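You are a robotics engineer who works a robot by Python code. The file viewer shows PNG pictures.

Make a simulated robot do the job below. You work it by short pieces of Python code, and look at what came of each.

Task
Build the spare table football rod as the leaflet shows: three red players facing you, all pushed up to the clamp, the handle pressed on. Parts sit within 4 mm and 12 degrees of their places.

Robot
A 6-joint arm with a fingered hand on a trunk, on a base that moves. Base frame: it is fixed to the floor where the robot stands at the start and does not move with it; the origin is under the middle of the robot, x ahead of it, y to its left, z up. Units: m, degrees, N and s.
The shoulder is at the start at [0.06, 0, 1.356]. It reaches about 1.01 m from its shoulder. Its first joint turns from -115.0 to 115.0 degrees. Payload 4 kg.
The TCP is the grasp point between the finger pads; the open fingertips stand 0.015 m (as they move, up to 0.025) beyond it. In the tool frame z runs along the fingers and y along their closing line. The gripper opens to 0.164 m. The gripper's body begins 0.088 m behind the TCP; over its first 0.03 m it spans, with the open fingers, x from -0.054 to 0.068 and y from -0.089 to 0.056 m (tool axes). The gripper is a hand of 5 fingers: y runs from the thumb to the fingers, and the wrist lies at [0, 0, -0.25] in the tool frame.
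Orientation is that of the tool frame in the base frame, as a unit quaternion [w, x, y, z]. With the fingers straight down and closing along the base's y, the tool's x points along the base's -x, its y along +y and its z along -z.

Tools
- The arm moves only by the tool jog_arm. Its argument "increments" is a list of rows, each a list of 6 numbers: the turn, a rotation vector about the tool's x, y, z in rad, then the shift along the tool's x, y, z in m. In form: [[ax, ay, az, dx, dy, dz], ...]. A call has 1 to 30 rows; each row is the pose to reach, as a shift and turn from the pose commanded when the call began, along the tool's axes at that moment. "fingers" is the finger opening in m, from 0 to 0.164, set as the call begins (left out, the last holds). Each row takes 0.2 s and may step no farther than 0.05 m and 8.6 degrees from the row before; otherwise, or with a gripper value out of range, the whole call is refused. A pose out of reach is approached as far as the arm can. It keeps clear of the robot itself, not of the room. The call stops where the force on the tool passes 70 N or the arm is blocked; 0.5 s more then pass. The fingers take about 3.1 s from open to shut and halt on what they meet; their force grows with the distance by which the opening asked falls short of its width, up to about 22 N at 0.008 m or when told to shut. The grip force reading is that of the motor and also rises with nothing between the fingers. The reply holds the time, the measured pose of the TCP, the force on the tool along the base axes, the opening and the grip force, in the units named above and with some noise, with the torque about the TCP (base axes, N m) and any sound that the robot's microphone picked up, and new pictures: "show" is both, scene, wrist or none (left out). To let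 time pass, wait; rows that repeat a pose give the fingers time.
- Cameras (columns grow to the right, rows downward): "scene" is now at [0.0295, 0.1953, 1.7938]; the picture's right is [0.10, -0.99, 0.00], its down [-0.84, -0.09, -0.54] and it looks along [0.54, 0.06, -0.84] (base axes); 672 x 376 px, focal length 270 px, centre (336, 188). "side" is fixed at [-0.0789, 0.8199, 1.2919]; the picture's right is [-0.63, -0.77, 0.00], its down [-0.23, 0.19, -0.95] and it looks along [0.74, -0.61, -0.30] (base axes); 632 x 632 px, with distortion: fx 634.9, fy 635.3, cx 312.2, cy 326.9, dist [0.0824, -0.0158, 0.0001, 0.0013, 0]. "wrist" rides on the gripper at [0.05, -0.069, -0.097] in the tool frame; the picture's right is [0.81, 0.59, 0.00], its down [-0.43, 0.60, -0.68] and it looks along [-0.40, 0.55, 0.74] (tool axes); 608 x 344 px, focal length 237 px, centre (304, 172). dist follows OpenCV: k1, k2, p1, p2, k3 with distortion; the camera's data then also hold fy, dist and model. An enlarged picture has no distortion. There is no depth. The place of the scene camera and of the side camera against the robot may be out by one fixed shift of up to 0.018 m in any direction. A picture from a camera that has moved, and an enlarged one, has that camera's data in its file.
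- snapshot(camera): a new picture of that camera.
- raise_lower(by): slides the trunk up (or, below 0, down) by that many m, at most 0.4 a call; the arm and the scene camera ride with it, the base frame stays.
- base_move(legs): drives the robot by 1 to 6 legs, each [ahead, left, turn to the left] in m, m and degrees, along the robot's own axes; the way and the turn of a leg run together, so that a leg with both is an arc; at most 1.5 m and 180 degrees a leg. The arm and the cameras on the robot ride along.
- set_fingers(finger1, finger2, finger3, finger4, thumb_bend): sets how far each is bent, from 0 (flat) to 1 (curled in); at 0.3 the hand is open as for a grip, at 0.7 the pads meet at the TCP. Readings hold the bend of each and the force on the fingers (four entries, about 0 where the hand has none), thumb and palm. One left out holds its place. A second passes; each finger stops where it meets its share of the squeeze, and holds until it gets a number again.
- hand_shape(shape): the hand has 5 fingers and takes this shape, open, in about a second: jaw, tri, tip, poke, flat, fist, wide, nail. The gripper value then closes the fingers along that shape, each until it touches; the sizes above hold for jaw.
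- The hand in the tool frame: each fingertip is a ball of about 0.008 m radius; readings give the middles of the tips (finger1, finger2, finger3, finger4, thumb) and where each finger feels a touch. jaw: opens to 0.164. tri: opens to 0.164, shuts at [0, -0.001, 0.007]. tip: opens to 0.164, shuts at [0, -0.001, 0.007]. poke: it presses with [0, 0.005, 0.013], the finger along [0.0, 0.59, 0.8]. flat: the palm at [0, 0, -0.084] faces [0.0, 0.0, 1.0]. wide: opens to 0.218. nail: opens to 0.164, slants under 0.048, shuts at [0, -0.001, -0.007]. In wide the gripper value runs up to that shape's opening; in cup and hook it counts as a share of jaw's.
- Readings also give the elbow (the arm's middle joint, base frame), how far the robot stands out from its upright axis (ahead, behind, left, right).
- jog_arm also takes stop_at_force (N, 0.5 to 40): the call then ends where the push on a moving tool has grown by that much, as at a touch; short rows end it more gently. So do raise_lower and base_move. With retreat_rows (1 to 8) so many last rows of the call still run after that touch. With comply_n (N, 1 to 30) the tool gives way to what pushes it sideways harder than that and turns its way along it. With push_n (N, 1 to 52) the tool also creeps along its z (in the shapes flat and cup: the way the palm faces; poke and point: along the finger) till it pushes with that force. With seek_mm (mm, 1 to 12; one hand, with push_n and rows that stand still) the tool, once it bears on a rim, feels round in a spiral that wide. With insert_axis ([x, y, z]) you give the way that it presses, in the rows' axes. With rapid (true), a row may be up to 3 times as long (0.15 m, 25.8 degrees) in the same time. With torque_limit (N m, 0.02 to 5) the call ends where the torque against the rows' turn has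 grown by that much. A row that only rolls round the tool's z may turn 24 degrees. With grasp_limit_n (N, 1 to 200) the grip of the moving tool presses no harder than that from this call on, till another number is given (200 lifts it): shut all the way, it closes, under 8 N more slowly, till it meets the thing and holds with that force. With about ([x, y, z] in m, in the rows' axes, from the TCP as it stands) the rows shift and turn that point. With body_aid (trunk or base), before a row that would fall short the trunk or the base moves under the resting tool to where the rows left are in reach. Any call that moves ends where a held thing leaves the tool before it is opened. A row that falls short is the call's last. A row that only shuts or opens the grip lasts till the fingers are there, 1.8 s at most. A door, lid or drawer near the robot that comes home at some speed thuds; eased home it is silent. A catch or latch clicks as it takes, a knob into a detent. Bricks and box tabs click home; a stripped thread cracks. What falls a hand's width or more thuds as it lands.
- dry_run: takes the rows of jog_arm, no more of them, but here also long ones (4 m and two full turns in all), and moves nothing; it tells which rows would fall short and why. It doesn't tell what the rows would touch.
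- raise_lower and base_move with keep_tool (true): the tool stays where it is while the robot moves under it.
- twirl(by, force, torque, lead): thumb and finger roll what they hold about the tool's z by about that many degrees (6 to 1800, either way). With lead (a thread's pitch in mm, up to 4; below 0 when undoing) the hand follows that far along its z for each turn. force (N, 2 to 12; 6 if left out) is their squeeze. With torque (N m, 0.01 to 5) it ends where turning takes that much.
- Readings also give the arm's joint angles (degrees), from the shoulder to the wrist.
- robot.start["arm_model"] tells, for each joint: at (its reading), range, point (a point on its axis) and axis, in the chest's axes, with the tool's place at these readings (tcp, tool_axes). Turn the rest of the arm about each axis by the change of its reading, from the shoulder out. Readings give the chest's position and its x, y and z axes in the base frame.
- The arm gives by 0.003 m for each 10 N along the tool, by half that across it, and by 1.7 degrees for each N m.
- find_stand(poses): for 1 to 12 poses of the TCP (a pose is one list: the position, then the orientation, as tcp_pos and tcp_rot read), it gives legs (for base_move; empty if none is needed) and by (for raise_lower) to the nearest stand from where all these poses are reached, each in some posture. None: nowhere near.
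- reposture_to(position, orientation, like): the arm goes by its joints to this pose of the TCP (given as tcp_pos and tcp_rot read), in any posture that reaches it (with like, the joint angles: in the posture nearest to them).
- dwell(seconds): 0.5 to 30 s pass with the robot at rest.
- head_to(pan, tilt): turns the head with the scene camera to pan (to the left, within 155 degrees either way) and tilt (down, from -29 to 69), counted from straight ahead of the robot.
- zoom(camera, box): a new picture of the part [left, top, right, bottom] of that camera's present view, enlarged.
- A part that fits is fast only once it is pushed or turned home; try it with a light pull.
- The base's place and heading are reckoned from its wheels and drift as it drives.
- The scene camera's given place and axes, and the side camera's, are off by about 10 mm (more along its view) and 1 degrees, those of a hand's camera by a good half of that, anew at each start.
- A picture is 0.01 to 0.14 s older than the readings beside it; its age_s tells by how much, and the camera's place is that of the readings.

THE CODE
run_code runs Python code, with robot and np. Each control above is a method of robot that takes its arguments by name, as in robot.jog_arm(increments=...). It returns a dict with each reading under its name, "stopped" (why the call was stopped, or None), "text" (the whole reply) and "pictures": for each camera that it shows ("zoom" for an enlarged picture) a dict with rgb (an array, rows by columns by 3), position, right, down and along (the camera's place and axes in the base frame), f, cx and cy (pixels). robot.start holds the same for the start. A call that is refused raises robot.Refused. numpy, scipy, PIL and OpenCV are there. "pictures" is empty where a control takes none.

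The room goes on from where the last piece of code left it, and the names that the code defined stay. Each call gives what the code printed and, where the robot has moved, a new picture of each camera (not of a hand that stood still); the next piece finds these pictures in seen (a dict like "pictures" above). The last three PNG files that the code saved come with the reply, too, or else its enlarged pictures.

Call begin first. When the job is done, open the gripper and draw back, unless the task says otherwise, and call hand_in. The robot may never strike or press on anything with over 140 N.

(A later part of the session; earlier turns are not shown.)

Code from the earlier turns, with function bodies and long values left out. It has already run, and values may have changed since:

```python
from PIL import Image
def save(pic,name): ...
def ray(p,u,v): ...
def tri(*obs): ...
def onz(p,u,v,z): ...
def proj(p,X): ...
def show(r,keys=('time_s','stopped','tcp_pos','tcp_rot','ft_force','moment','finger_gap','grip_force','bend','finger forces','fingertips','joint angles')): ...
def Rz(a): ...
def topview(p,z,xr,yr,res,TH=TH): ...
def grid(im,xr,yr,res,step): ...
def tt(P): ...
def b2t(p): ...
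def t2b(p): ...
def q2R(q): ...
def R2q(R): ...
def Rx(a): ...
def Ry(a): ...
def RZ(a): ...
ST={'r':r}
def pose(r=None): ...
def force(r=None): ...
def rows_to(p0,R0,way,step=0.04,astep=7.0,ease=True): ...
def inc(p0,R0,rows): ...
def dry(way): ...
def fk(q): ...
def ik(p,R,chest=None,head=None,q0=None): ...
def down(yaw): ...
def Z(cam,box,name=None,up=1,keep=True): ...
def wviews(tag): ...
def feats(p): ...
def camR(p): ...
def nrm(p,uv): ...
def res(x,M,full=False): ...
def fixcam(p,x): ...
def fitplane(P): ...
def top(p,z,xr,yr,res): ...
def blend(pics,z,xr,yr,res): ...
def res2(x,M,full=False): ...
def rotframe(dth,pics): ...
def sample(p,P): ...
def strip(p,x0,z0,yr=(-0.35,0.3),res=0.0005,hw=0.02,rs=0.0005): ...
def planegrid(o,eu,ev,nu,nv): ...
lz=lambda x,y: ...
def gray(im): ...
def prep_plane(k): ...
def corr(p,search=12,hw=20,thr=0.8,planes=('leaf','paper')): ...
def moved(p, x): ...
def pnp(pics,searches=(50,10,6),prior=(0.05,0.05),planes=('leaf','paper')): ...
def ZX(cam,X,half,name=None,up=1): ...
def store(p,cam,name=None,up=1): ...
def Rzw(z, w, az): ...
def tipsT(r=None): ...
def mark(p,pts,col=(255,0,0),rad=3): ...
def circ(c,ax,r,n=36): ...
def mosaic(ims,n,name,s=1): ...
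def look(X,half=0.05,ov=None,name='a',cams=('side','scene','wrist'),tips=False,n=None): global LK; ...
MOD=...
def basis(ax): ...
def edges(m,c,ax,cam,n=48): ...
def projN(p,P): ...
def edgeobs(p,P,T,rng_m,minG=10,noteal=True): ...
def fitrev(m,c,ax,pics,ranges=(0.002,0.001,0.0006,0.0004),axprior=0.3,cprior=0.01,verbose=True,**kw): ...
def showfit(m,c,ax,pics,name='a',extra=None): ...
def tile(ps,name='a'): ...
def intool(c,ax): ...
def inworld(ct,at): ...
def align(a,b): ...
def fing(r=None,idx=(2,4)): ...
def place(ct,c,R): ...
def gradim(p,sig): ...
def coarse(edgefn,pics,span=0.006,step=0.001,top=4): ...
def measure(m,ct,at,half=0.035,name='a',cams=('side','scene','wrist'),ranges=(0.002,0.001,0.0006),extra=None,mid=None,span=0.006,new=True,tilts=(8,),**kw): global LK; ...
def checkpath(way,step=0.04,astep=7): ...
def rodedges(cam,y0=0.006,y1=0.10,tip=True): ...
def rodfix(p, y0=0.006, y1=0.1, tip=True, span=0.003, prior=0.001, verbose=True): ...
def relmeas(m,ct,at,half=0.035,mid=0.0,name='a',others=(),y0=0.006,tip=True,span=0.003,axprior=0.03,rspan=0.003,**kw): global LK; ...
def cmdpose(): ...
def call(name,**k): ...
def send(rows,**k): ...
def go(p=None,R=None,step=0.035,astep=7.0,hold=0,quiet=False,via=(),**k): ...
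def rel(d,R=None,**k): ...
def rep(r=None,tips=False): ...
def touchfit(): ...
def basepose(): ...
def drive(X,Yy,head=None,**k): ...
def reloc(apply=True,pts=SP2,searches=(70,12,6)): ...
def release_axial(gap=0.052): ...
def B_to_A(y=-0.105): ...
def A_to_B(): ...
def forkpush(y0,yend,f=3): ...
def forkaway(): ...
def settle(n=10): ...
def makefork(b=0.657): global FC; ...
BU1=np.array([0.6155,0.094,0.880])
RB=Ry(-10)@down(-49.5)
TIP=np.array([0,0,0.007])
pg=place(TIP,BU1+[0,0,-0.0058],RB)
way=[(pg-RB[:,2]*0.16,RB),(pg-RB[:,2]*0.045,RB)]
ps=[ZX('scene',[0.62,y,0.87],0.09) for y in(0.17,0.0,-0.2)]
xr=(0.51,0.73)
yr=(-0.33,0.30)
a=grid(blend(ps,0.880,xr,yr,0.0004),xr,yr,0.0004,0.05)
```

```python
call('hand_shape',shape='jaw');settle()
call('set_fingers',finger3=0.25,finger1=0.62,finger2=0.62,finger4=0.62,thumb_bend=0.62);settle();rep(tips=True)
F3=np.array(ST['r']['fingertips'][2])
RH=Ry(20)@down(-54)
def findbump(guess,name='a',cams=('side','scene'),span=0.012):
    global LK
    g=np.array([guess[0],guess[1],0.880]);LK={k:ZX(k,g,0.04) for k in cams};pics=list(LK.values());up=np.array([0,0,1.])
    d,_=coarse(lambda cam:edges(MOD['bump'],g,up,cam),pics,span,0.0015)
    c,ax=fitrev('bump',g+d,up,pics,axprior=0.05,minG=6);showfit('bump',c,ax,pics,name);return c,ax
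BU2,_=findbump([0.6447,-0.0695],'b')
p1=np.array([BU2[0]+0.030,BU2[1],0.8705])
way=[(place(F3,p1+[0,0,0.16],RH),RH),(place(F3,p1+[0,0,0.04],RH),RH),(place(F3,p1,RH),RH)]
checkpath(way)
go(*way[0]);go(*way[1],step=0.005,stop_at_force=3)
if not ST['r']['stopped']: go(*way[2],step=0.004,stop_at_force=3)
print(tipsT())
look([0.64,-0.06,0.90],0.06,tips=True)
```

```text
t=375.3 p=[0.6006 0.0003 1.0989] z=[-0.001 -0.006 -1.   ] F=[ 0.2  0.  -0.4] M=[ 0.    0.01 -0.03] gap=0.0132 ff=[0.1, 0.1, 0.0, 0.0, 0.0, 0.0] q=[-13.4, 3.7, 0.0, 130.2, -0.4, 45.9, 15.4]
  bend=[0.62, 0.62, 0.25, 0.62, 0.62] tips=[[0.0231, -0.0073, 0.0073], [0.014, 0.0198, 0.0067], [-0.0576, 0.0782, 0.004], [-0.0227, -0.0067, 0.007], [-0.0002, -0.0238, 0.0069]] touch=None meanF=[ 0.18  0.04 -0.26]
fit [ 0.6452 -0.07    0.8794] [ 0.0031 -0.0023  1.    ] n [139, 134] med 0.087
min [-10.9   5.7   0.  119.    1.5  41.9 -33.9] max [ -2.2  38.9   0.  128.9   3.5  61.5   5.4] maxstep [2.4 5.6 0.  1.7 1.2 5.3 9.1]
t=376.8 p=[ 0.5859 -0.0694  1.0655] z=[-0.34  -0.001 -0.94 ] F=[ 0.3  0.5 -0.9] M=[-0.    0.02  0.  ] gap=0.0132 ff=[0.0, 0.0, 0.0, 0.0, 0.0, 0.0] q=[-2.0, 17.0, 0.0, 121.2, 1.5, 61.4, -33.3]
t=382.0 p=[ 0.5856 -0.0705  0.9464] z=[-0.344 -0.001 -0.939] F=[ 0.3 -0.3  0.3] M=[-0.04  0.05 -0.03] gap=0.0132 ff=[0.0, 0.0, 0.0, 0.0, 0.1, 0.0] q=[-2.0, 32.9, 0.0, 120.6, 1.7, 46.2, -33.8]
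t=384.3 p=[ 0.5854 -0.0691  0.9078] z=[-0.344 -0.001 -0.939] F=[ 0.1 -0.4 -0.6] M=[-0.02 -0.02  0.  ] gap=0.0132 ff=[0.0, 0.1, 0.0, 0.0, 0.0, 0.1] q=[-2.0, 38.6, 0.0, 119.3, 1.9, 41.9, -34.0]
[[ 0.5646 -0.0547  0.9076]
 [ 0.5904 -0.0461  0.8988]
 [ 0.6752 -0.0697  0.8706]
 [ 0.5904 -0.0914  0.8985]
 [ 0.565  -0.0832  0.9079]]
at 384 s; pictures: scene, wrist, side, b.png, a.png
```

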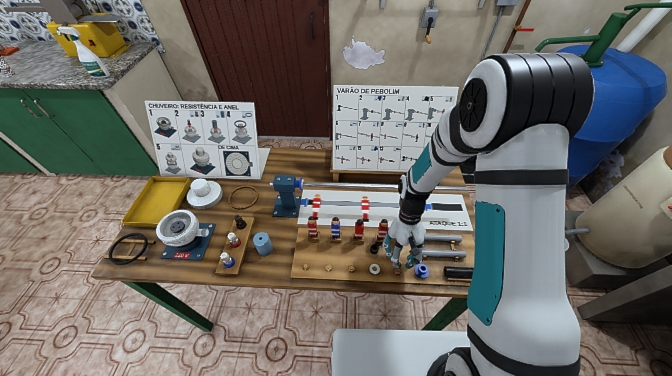

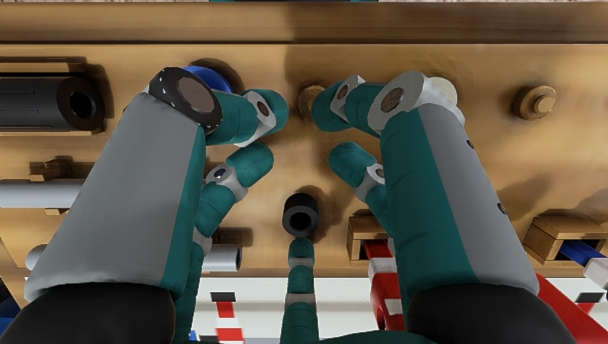

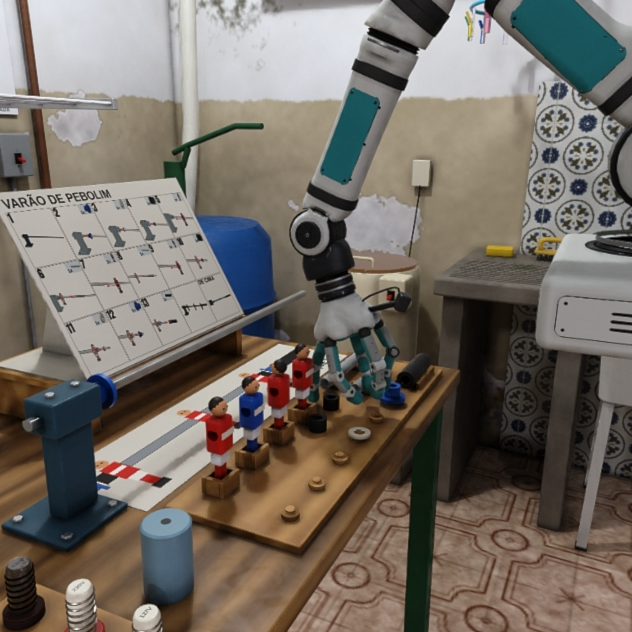

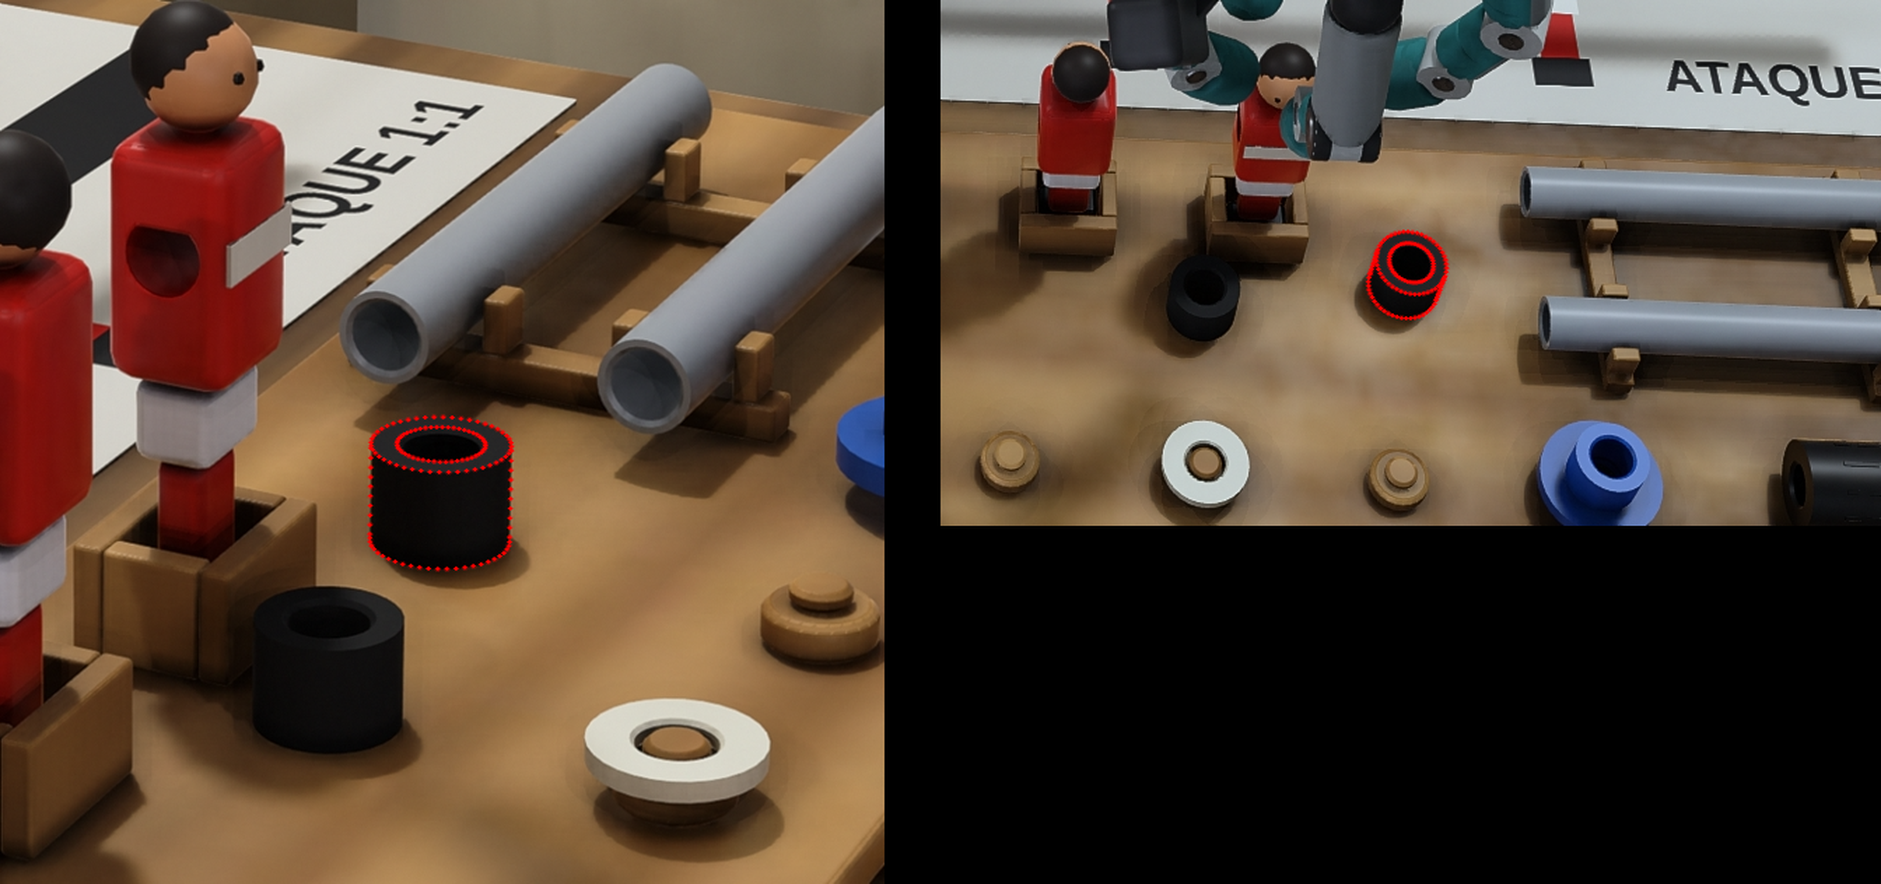

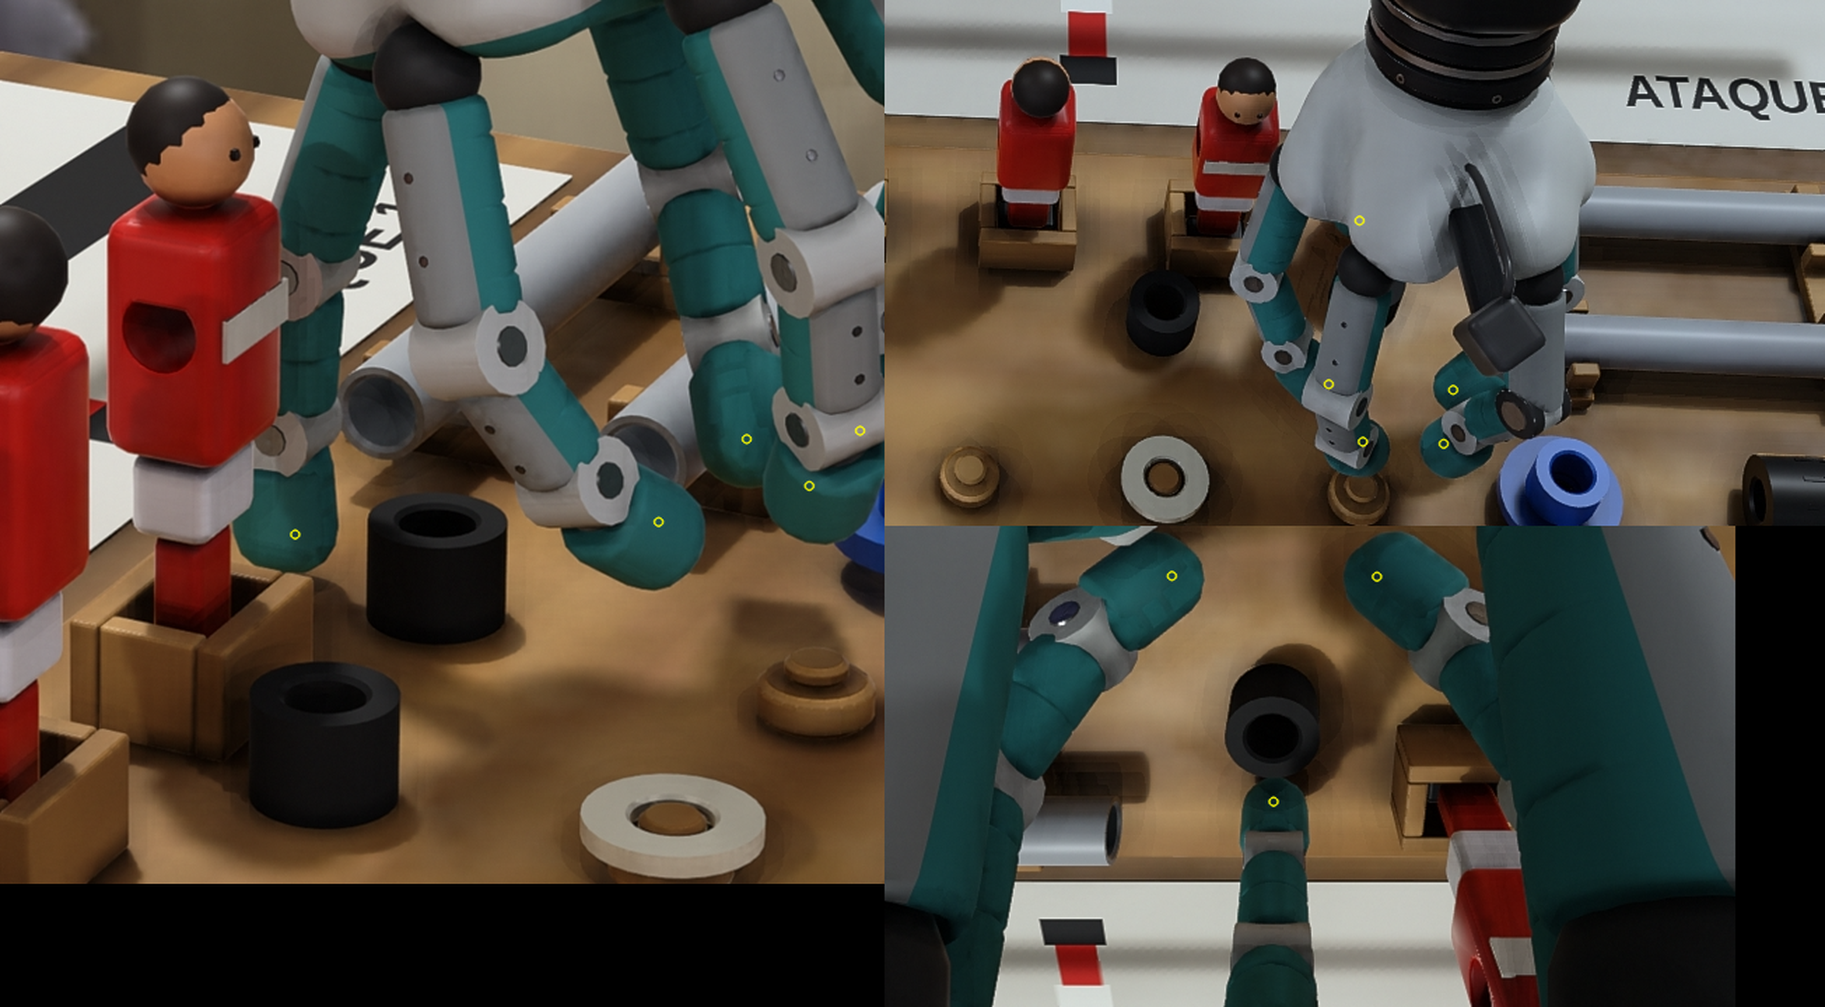

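```python
RH2=Ry(25)@down(-54)
go(place(F3,p1+[0,-0.0003,-0.0005],RH2),RH2,astep=2,stop_at_force=3)
go(place(F3,p1+[-0.027,-0.0003,-0.0005],RH2),RH2,step=0.002,stop_at_force=3)
call('dwell',seconds=0.5);print(tipsT()[2])
c,ax=findbump([BU2[0]-0.018,BU2[1]],cams=('side','scene','wrist'))
```

```text
t=385.3 p=[ 0.5886 -0.0693  0.9165] z=[-0.426 -0.001 -0.905] F=[-0.6  0.7 -0.5] M=[-0.01 -0.   -0.02] gap=0.0132 ff=[0.0, 0.0, 0.0, 0.0, 0.1, 0.0] q=[-1.8, 40.8, 0.0, 114.7, 1.8, 49.3, -34.0]
t=388.4 p=[ 0.5605 -0.0706  0.9135] z=[-0.427 -0.001 -0.904] F=[ 0.4  0.2 -0.7] M=[ 0.01 -0.   -0.02] gap=0.0132 ff=[0.1, 0.1, 0.1, 0.0, 0.0, 0.0] q=[-2.0, 38.8, 0.0, 119.7, 2.0, 46.4, -34.1]
[ 0.647  -0.0714  0.8684]
fit [ 0.627  -0.07    0.8796] [ 0.0044 -0.004   1.    ] n [124, 61, 127] med 0.101
at 389 s; pictures: scene, wrist, side, a.png
```

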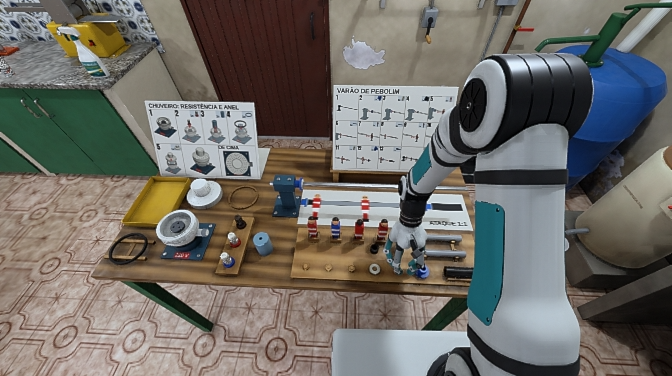

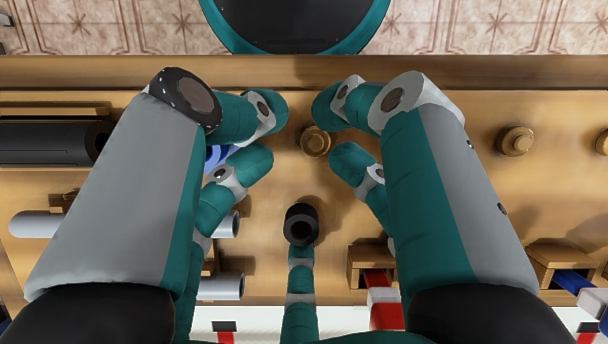

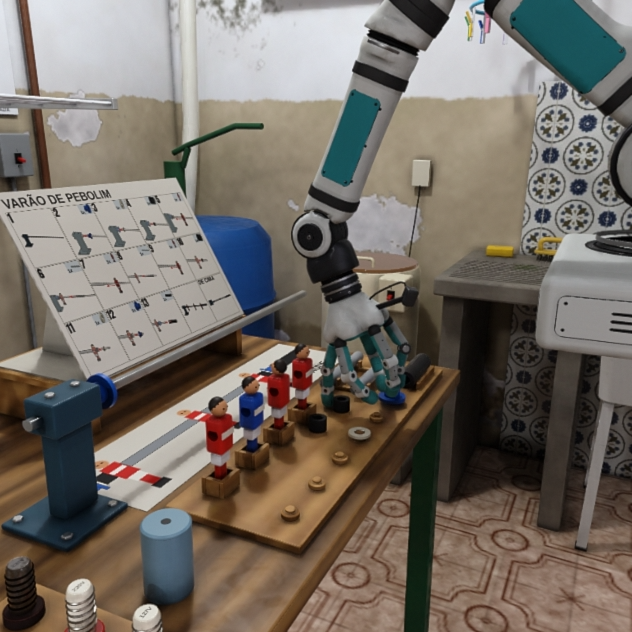

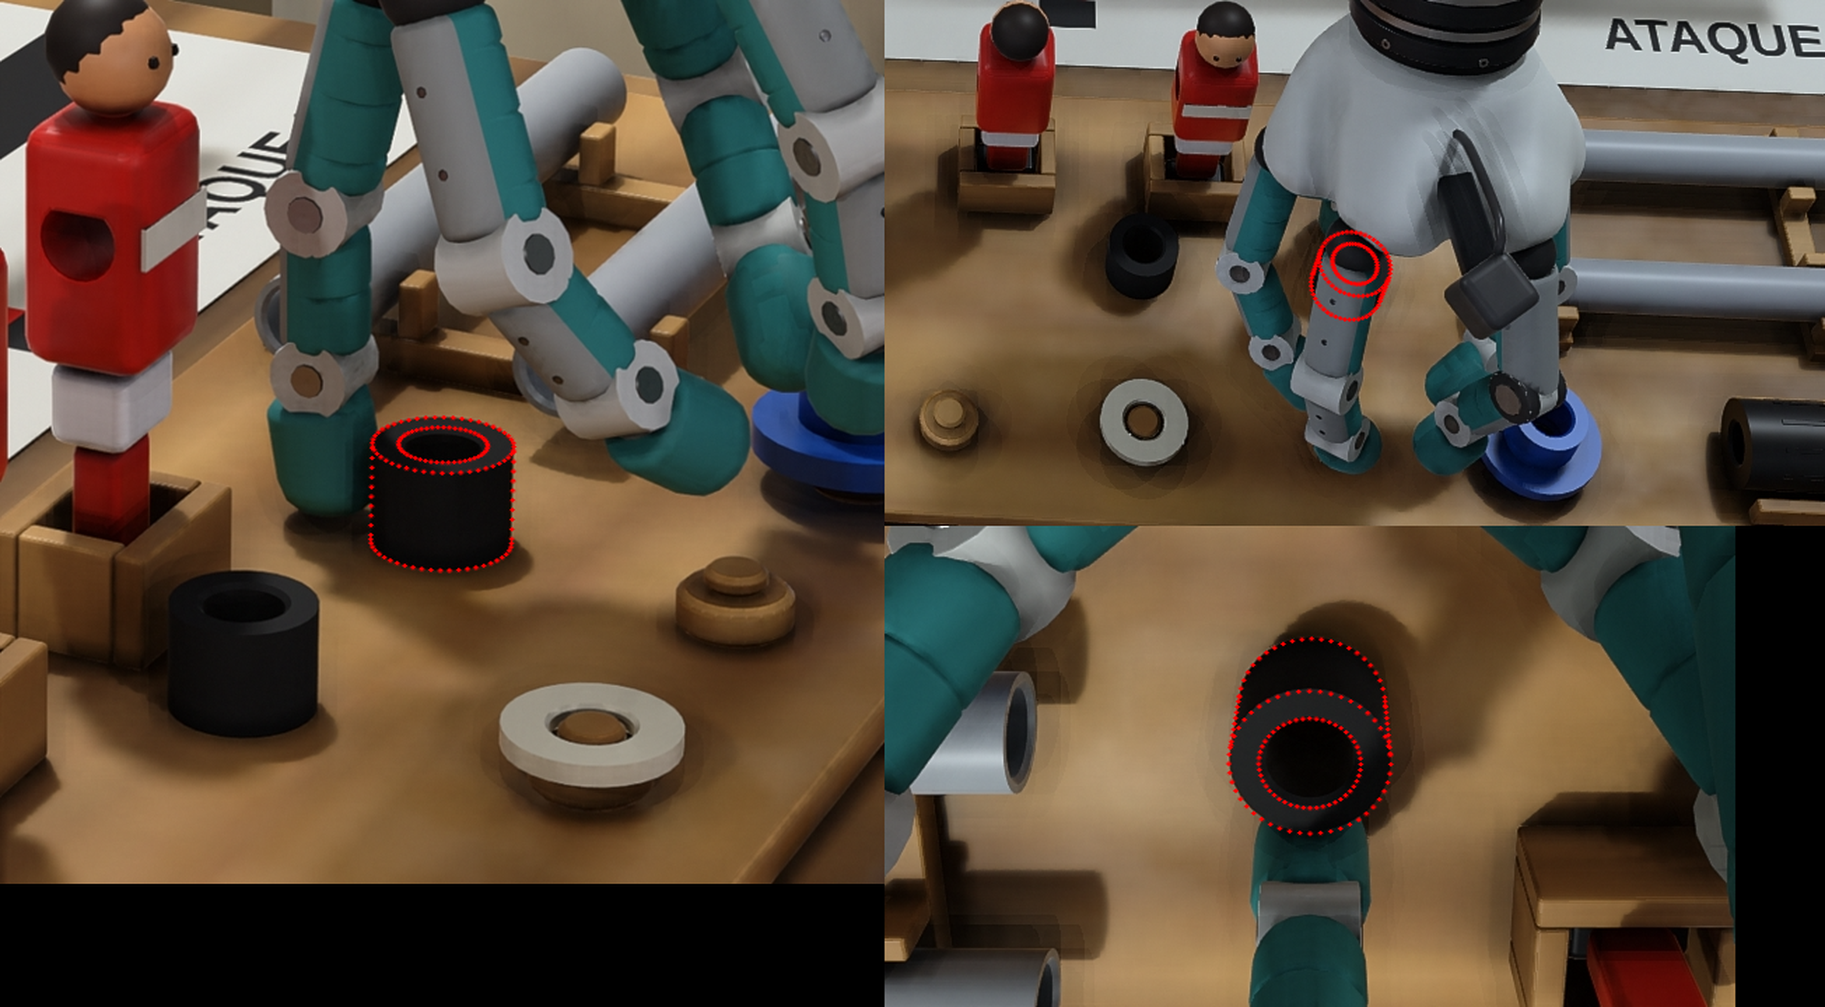

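```python
rel([0.002,-0.001,0.001],step=0.002,quiet=True)
rel([-0.019,0.002,0],step=0.002,stop_at_force=3)
rel([0.008,0,0.002],step=0.004,quiet=True)
rel([0,0,0.04],step=0.008);rel([-0.02,0,0.10],step=0.03)
BU,ax=findbump([0.610,-0.066],cams=('side','wrist'))
```

```text
t=392.0 p=[ 0.5448 -0.0687  0.9142] z=[-0.427 -0.001 -0.904] F=[-0.1  0.  -1.2] M=[ 0.   -0.01  0.  ] gap=0.0132 ff=[0.0, 0.0, 0.1, 0.0, 0.0, 0.0] q=[-2.3, 37.3, 0.0, 122.9, 2.3, 44.6, -34.0]
t=394.5 p=[ 0.5531 -0.0684  0.9565] z=[-0.425 -0.    -0.905] F=[-0.   0.2  0.1] M=[-0.01  0.03  0.02] gap=0.0132 ff=[0.0, 0.0, 0.0, 0.1, 0.0, 0.0] q=[-2.3, 31.4, 0.0, 123.0, 2.1, 50.3, -33.7]
t=395.8 p=[ 0.5324 -0.0693  1.0576] z=[-0.425 -0.    -0.905] F=[-0.   0.4  0.3] M=[ 0.   -0.01  0.  ] gap=0.0132 ff=[0.0, 0.1, 0.0, 0.0, 0.0, 0.1] q=[-2.4, 15.2, 0.0, 127.5, 1.9, 62.0, -33.1]
fit [ 0.6097 -0.0704  0.8793] [ 0.0053 -0.0017  1.    ] n [140, 131] med 0.094
at 396 s; pictures: scene, wrist, side, a.png
```

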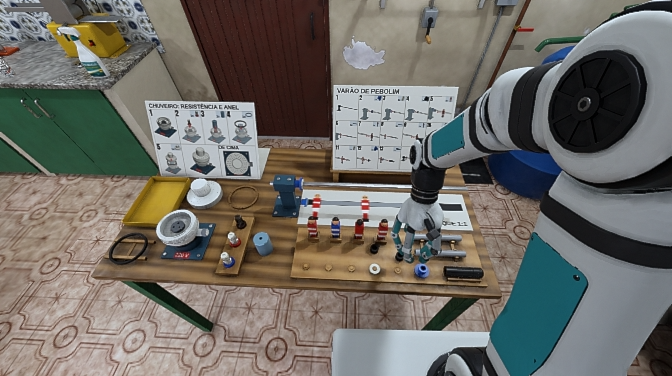

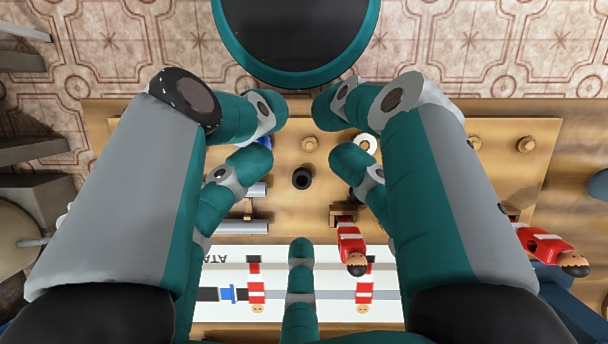

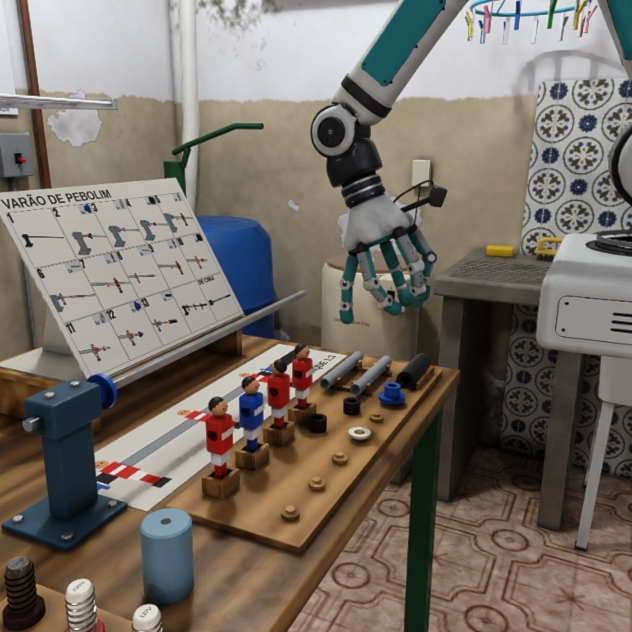

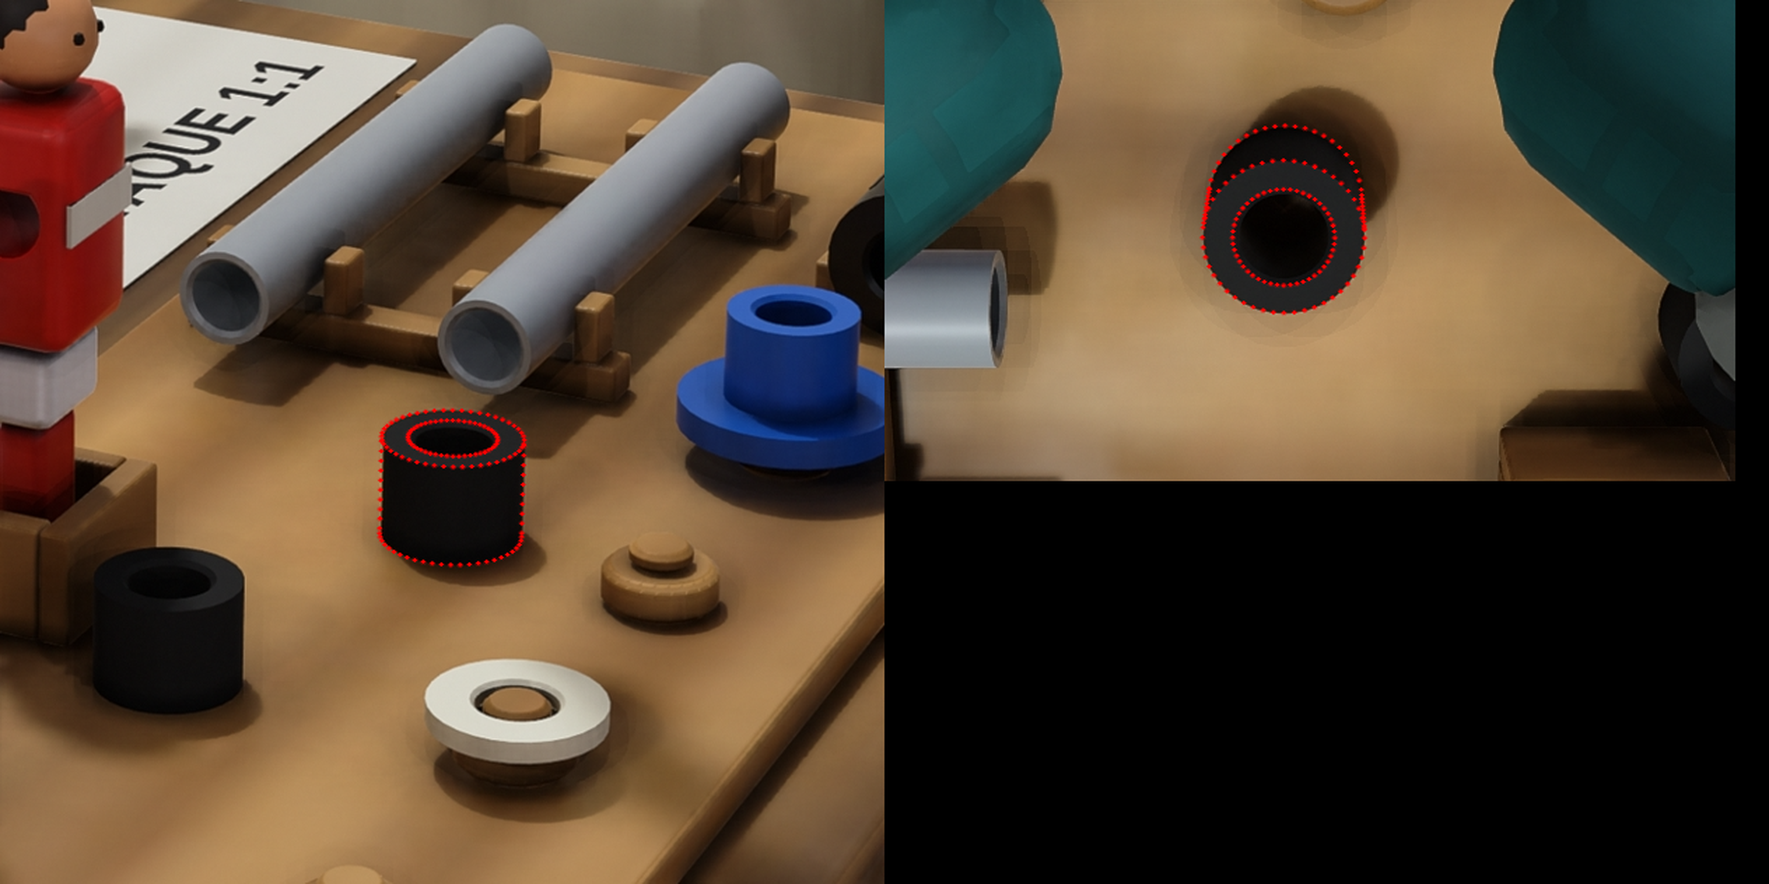

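```python
RB=down(-40)
go([BU[0],BU[1],1.06],RB)
call('hand_shape',shape='jaw');settle()
go(hold=3,fingers=0.038,quiet=True);settle()
go([BU[0],BU[1],0.99],RB,step=0.02)
go([BU[0],BU[1],0.91],RB,step=0.005,stop_at_force=3);call('dwell',seconds=0.5)
c,ax=findbump(BU,'b',cams=('side','wrist'),span=0.005)
if np.linalg.norm(c[:2]-BU[:2])<0.003:
    go([BU[0],BU[1],0.8803],RB,step=0.003,stop_at_force=3);call('dwell',seconds=0.5);rep();print(tipsT())
    look(BU,0.05,circ(BU,[0,0,1],0.0135),tips=True)
```

```text
t=397.2 p=[ 0.61   -0.0709  1.0608] z=[ 0.     0.004 -1.   ] F=[ 0.4 -0.1  0.5] M=[-0.01 -0.    0.  ] gap=0.0132 ff=[0.0, 0.1, 0.0, 0.0, 0.0, 0.1] q=[-2.2, 7.9, 0.0, 132.3, 0.5, 39.3, -46.9]
t=406.8 p=[ 0.6092 -0.0713  0.9903] z=[ 0.     0.004 -1.   ] F=[ 0.1 -0.2 -0.5] M=[-0.    0.02 -0.02] gap=0.0373 ff=[0.0, 0.1, 0.0, 0.1, 0.0, 0.0] q=[-2.3, 18.1, 0.0, 133.0, 0.6, 28.5, -46.9]
t=410.7 p=[ 0.6083 -0.0689  0.91  ] z=[ 0.     0.004 -1.   ] F=[-0.3  0.8  0.2] M=[ 0.01 -0.03 -0.04] gap=0.0373 ff=[0.0, 0.1, 0.0, 0.0, 0.0, 0.0] q=[-2.4, 31.2, 0.0, 131.0, 0.9, 17.3, -47.1]
fit [ 0.6086 -0.0696  0.8797] [0.0268 0.0003 0.9996] n [97, 90] med 0.118
t=413.6 p=[ 0.6101 -0.0708  0.8785] z=[ 0.002 -0.004 -1.   ] F=[-0.5 -0.4  0.8] M=[ 0.    0.   -0.02] gap=0.0373 ff=[0.0, 0.0, 0.1, 0.0, 0.1, 0.1] q=[-2.5, 36.5, 0.0, 129.4, -0.6, 13.8, -45.2]
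t=414.1 p=[ 0.6101 -0.0708  0.8786] z=[ 0.002 -0.004 -1.   ] F=[0.1 0.2 0.3] M=[-0.02 -0.    0.01] gap=0.0373 ff=[0.0, 0.0, 0.1, 0.1, 0.1, 0.0] q=[-2.5, 36.4, 0.0, 129.4, -0.6, 13.8, -45.2] meanF=[0.17 0.04 0.28]
[[ 0.5855 -0.06    0.8721]
 [ 0.6124 -0.044   0.8719]
 [ 0.637  -0.0642  0.8725]
 [ 0.6246 -0.0928  0.8719]
 [ 0.5935 -0.0916  0.8724]]
at 414 s; pictures: scene, wrist, side, b.png, a.png
```

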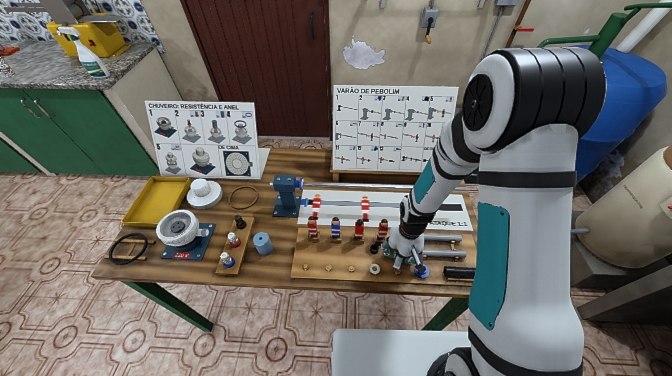

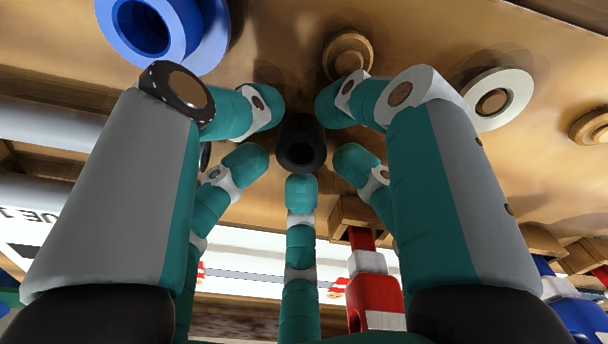

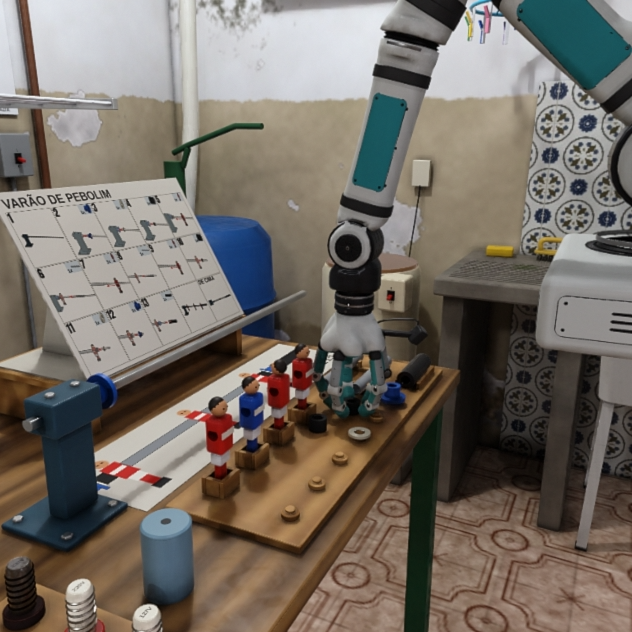

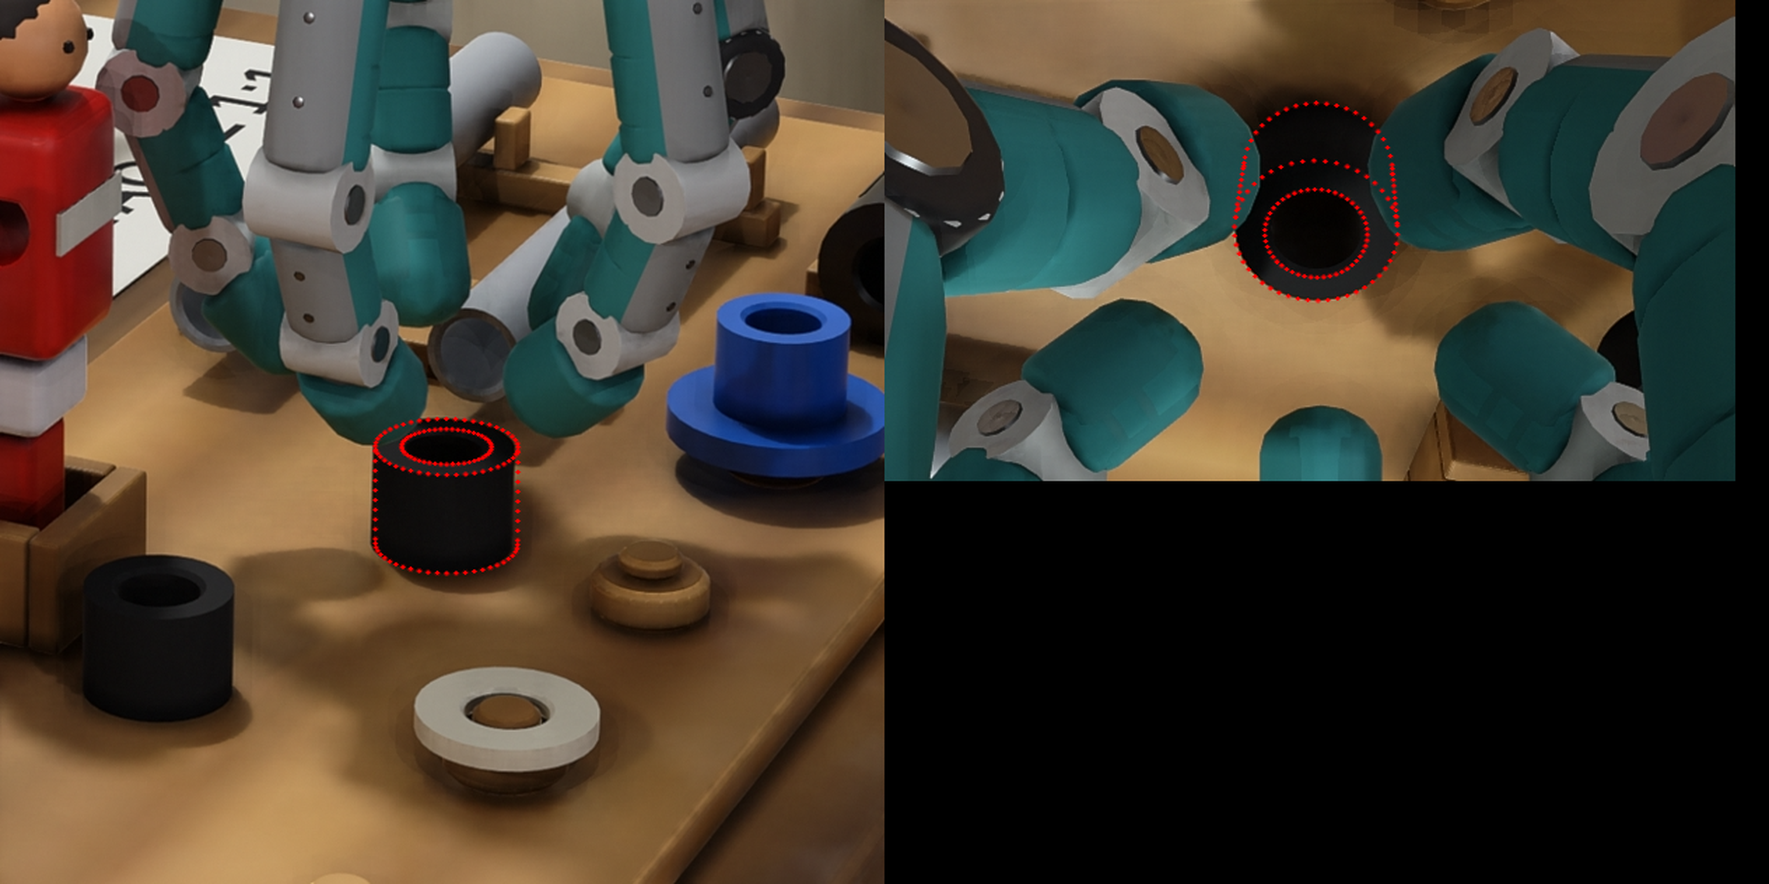

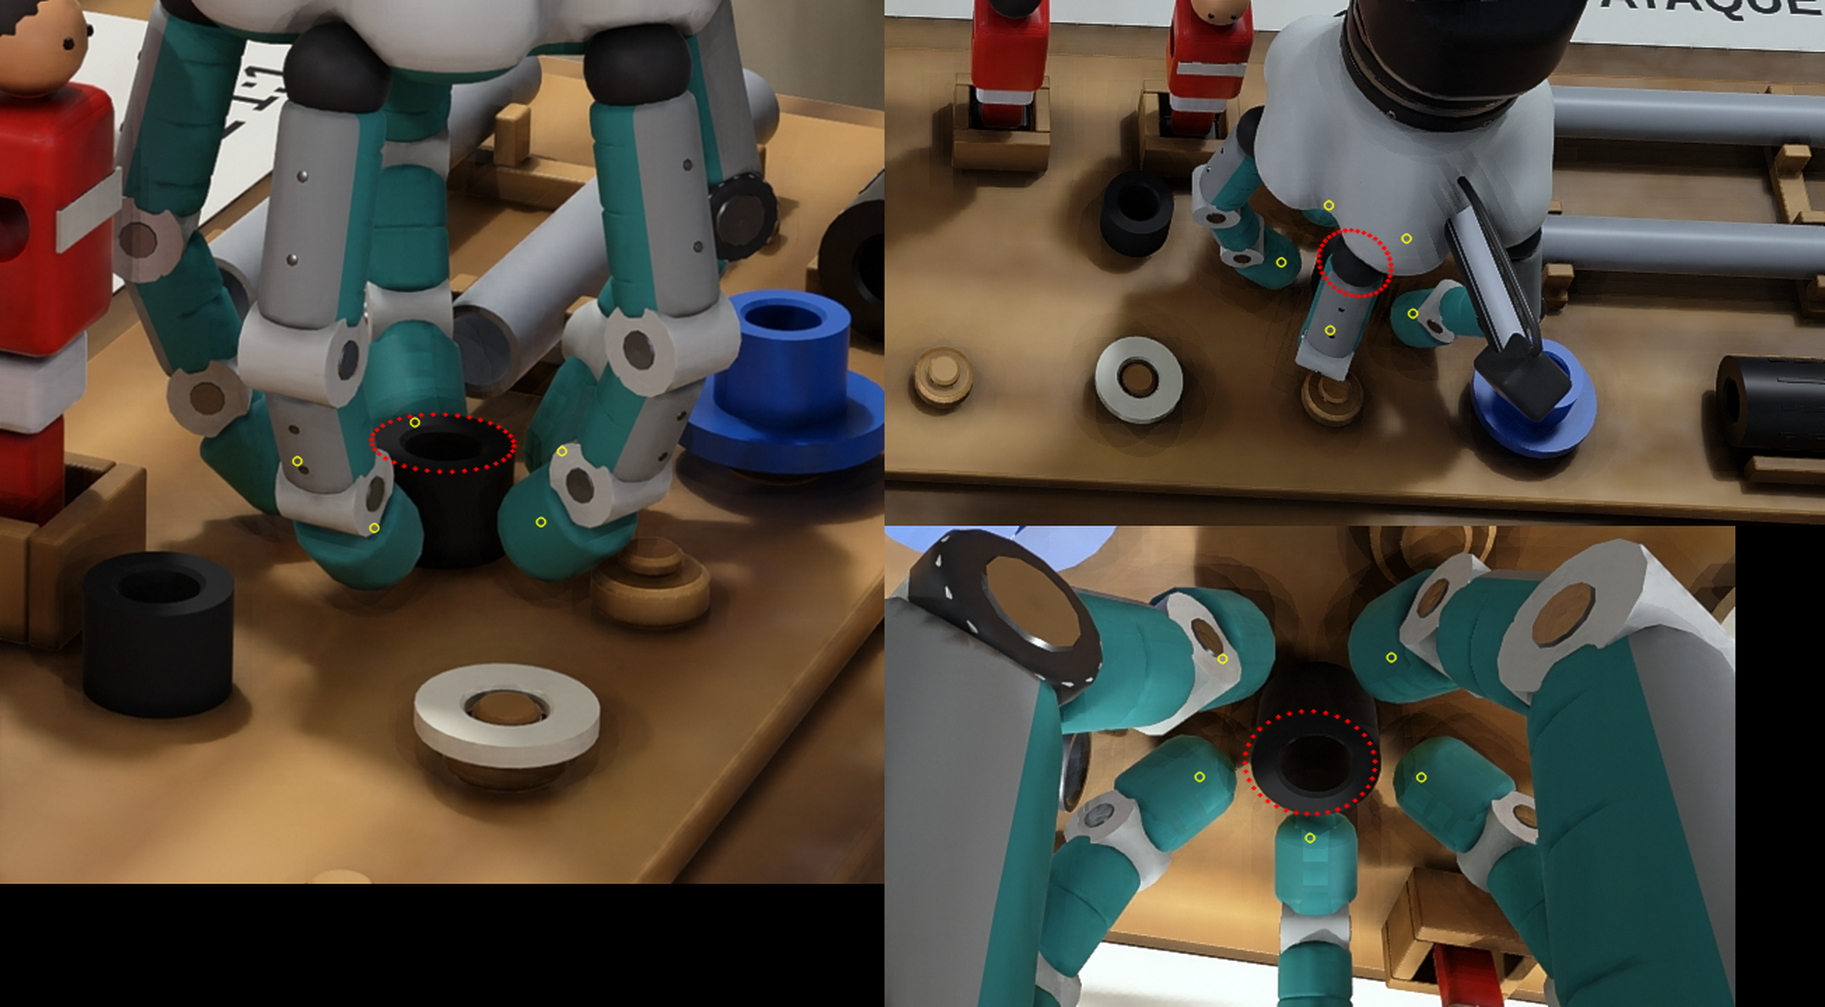

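```python
go(hold=2,fingers=0.0,grasp_limit_n=8,quiet=True);call('dwell',seconds=1);rep(tips=True)
ct,at=intool(BU-[0,0,0.020],np.array([0,0,-1.]))
rel([0,0,0.03],step=0.004,stop_at_force=4);rep(tips=True)
rel([0,0,0.10],step=0.01,stop_at_force=4);rel([0,0,0.07],step=0.02);call('dwell',seconds=0.5)
m=touchfit();ct[:2]=m[:2]
ct,at=measure('bump',ct,at,half=0.03,span=0.002,tilts=(),minG=6,cams=('side','wrist'))
```

```text
t=416.7 p=[ 0.6101 -0.0708  0.8787] z=[ 0.002 -0.004 -1.   ] F=[ 0.7  0.3 -1. ] M=[-0.   -0.03 -0.01] gap=0.0187 ff=[4.9, 6.2, 5.4, 4.4, 7.2, 0.1] q=[-2.5, 36.4, 0.0, 129.4, -0.6, 13.8, -45.2]
  bend=[0.65, 0.64, 0.65, 0.65, 0.66] tips=[[0.0183, -0.0064, 0.0062], [0.0121, 0.0163, 0.0068], [-0.0103, 0.0161, 0.0054], [-0.017, -0.0051, 0.0057], [-0.0002, -0.0165, 0.0071]] touch=[[0.0123, -0.0048, 0.0074], [0.009, 0.0116, 0.0065], [-0.0071, 0.0117, 0.006], [-0.0119, -0.0029, 0.0067], [-0.0009, -0.0118, 0.0072]] meanF=[-0.25 -0.11  0.24]
t=418.7 p=[ 0.6111 -0.0704  0.9101] z=[ 0.002 -0.004 -1.   ] F=[-0.1  0.3 -0.4] M=[ 0.02 -0.03  0.01] gap=0.0185 ff=[5.4, 6.4, 5.5, 5.2, 6.2, 0.1] q=[-2.6, 31.3, 0.0, 130.9, -0.5, 17.5, -45.2]
t=418.7 p=[ 0.6111 -0.0704  0.9101] z=[ 0.002 -0.004 -1.   ] F=[-0.1  0.3 -0.4] M=[ 0.02 -0.03  0.01] gap=0.0185 ff=[5.4, 6.4, 5.5, 5.2, 6.2, 0.1] q=[-2.6, 31.3, 0.0, 130.9, -0.5, 17.5, -45.2]
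  bend=[0.65, 0.64, 0.64, 0.65, 0.66] tips=[[0.0183, -0.0064, 0.0062], [0.0106, 0.0167, 0.0072], [-0.0103, 0.0161, 0.0054], [-0.0171, -0.0065, 0.0065], [-0.0002, -0.0165, 0.0071]] touch=[[0.0121, -0.0034, 0.0071], [0.0075, 0.0111, 0.0067], [-0.0082, 0.0129, 0.007], [-0.0117, -0.0023, 0.0067], [-0.0014, -0.0119, 0.0068]]
t=423.0 p=[ 0.6094 -0.0707  1.0099] z=[ 0.002 -0.004 -1.   ] F=[0.8 0.2 0.9] M=[0. 0. 0.] gap=0.0185 ff=[5.5, 7.1, 5.0, 5.0, 6.4, 0.0] q=[-2.5, 15.1, 0.0, 132.9, -0.3, 31.6, -45.5]
t=424.3 p=[ 0.6111 -0.0721  1.0806] z=[ 0.002 -0.004 -1.   ] F=[-0.2 -0.2  1.2] M=[ 0.03 -0.01 -0.01] gap=0.0185 ff=[5.4, 7.2, 4.9, 5.0, 6.6, 0.0] q=[-2.5, 5.5, 0.0, 131.4, -0.2, 42.7, -45.6]
touch centre [0.0007 0.0012] z 0.0071 tilt deg [ 1.2 -0.7] R 0.0129
fit [ 0.6103 -0.0679  1.0605] [ 0.0037  0.0037 -1.    ] n [52, 64] med 0.052
in tool [0.0033 0.0027 0.0199] [0.0037 0.0066 1.    ] moved mm [2.6 1.5 0.5] deg 0.3
at 425 s; pictures: scene, wrist, side, a.png
```

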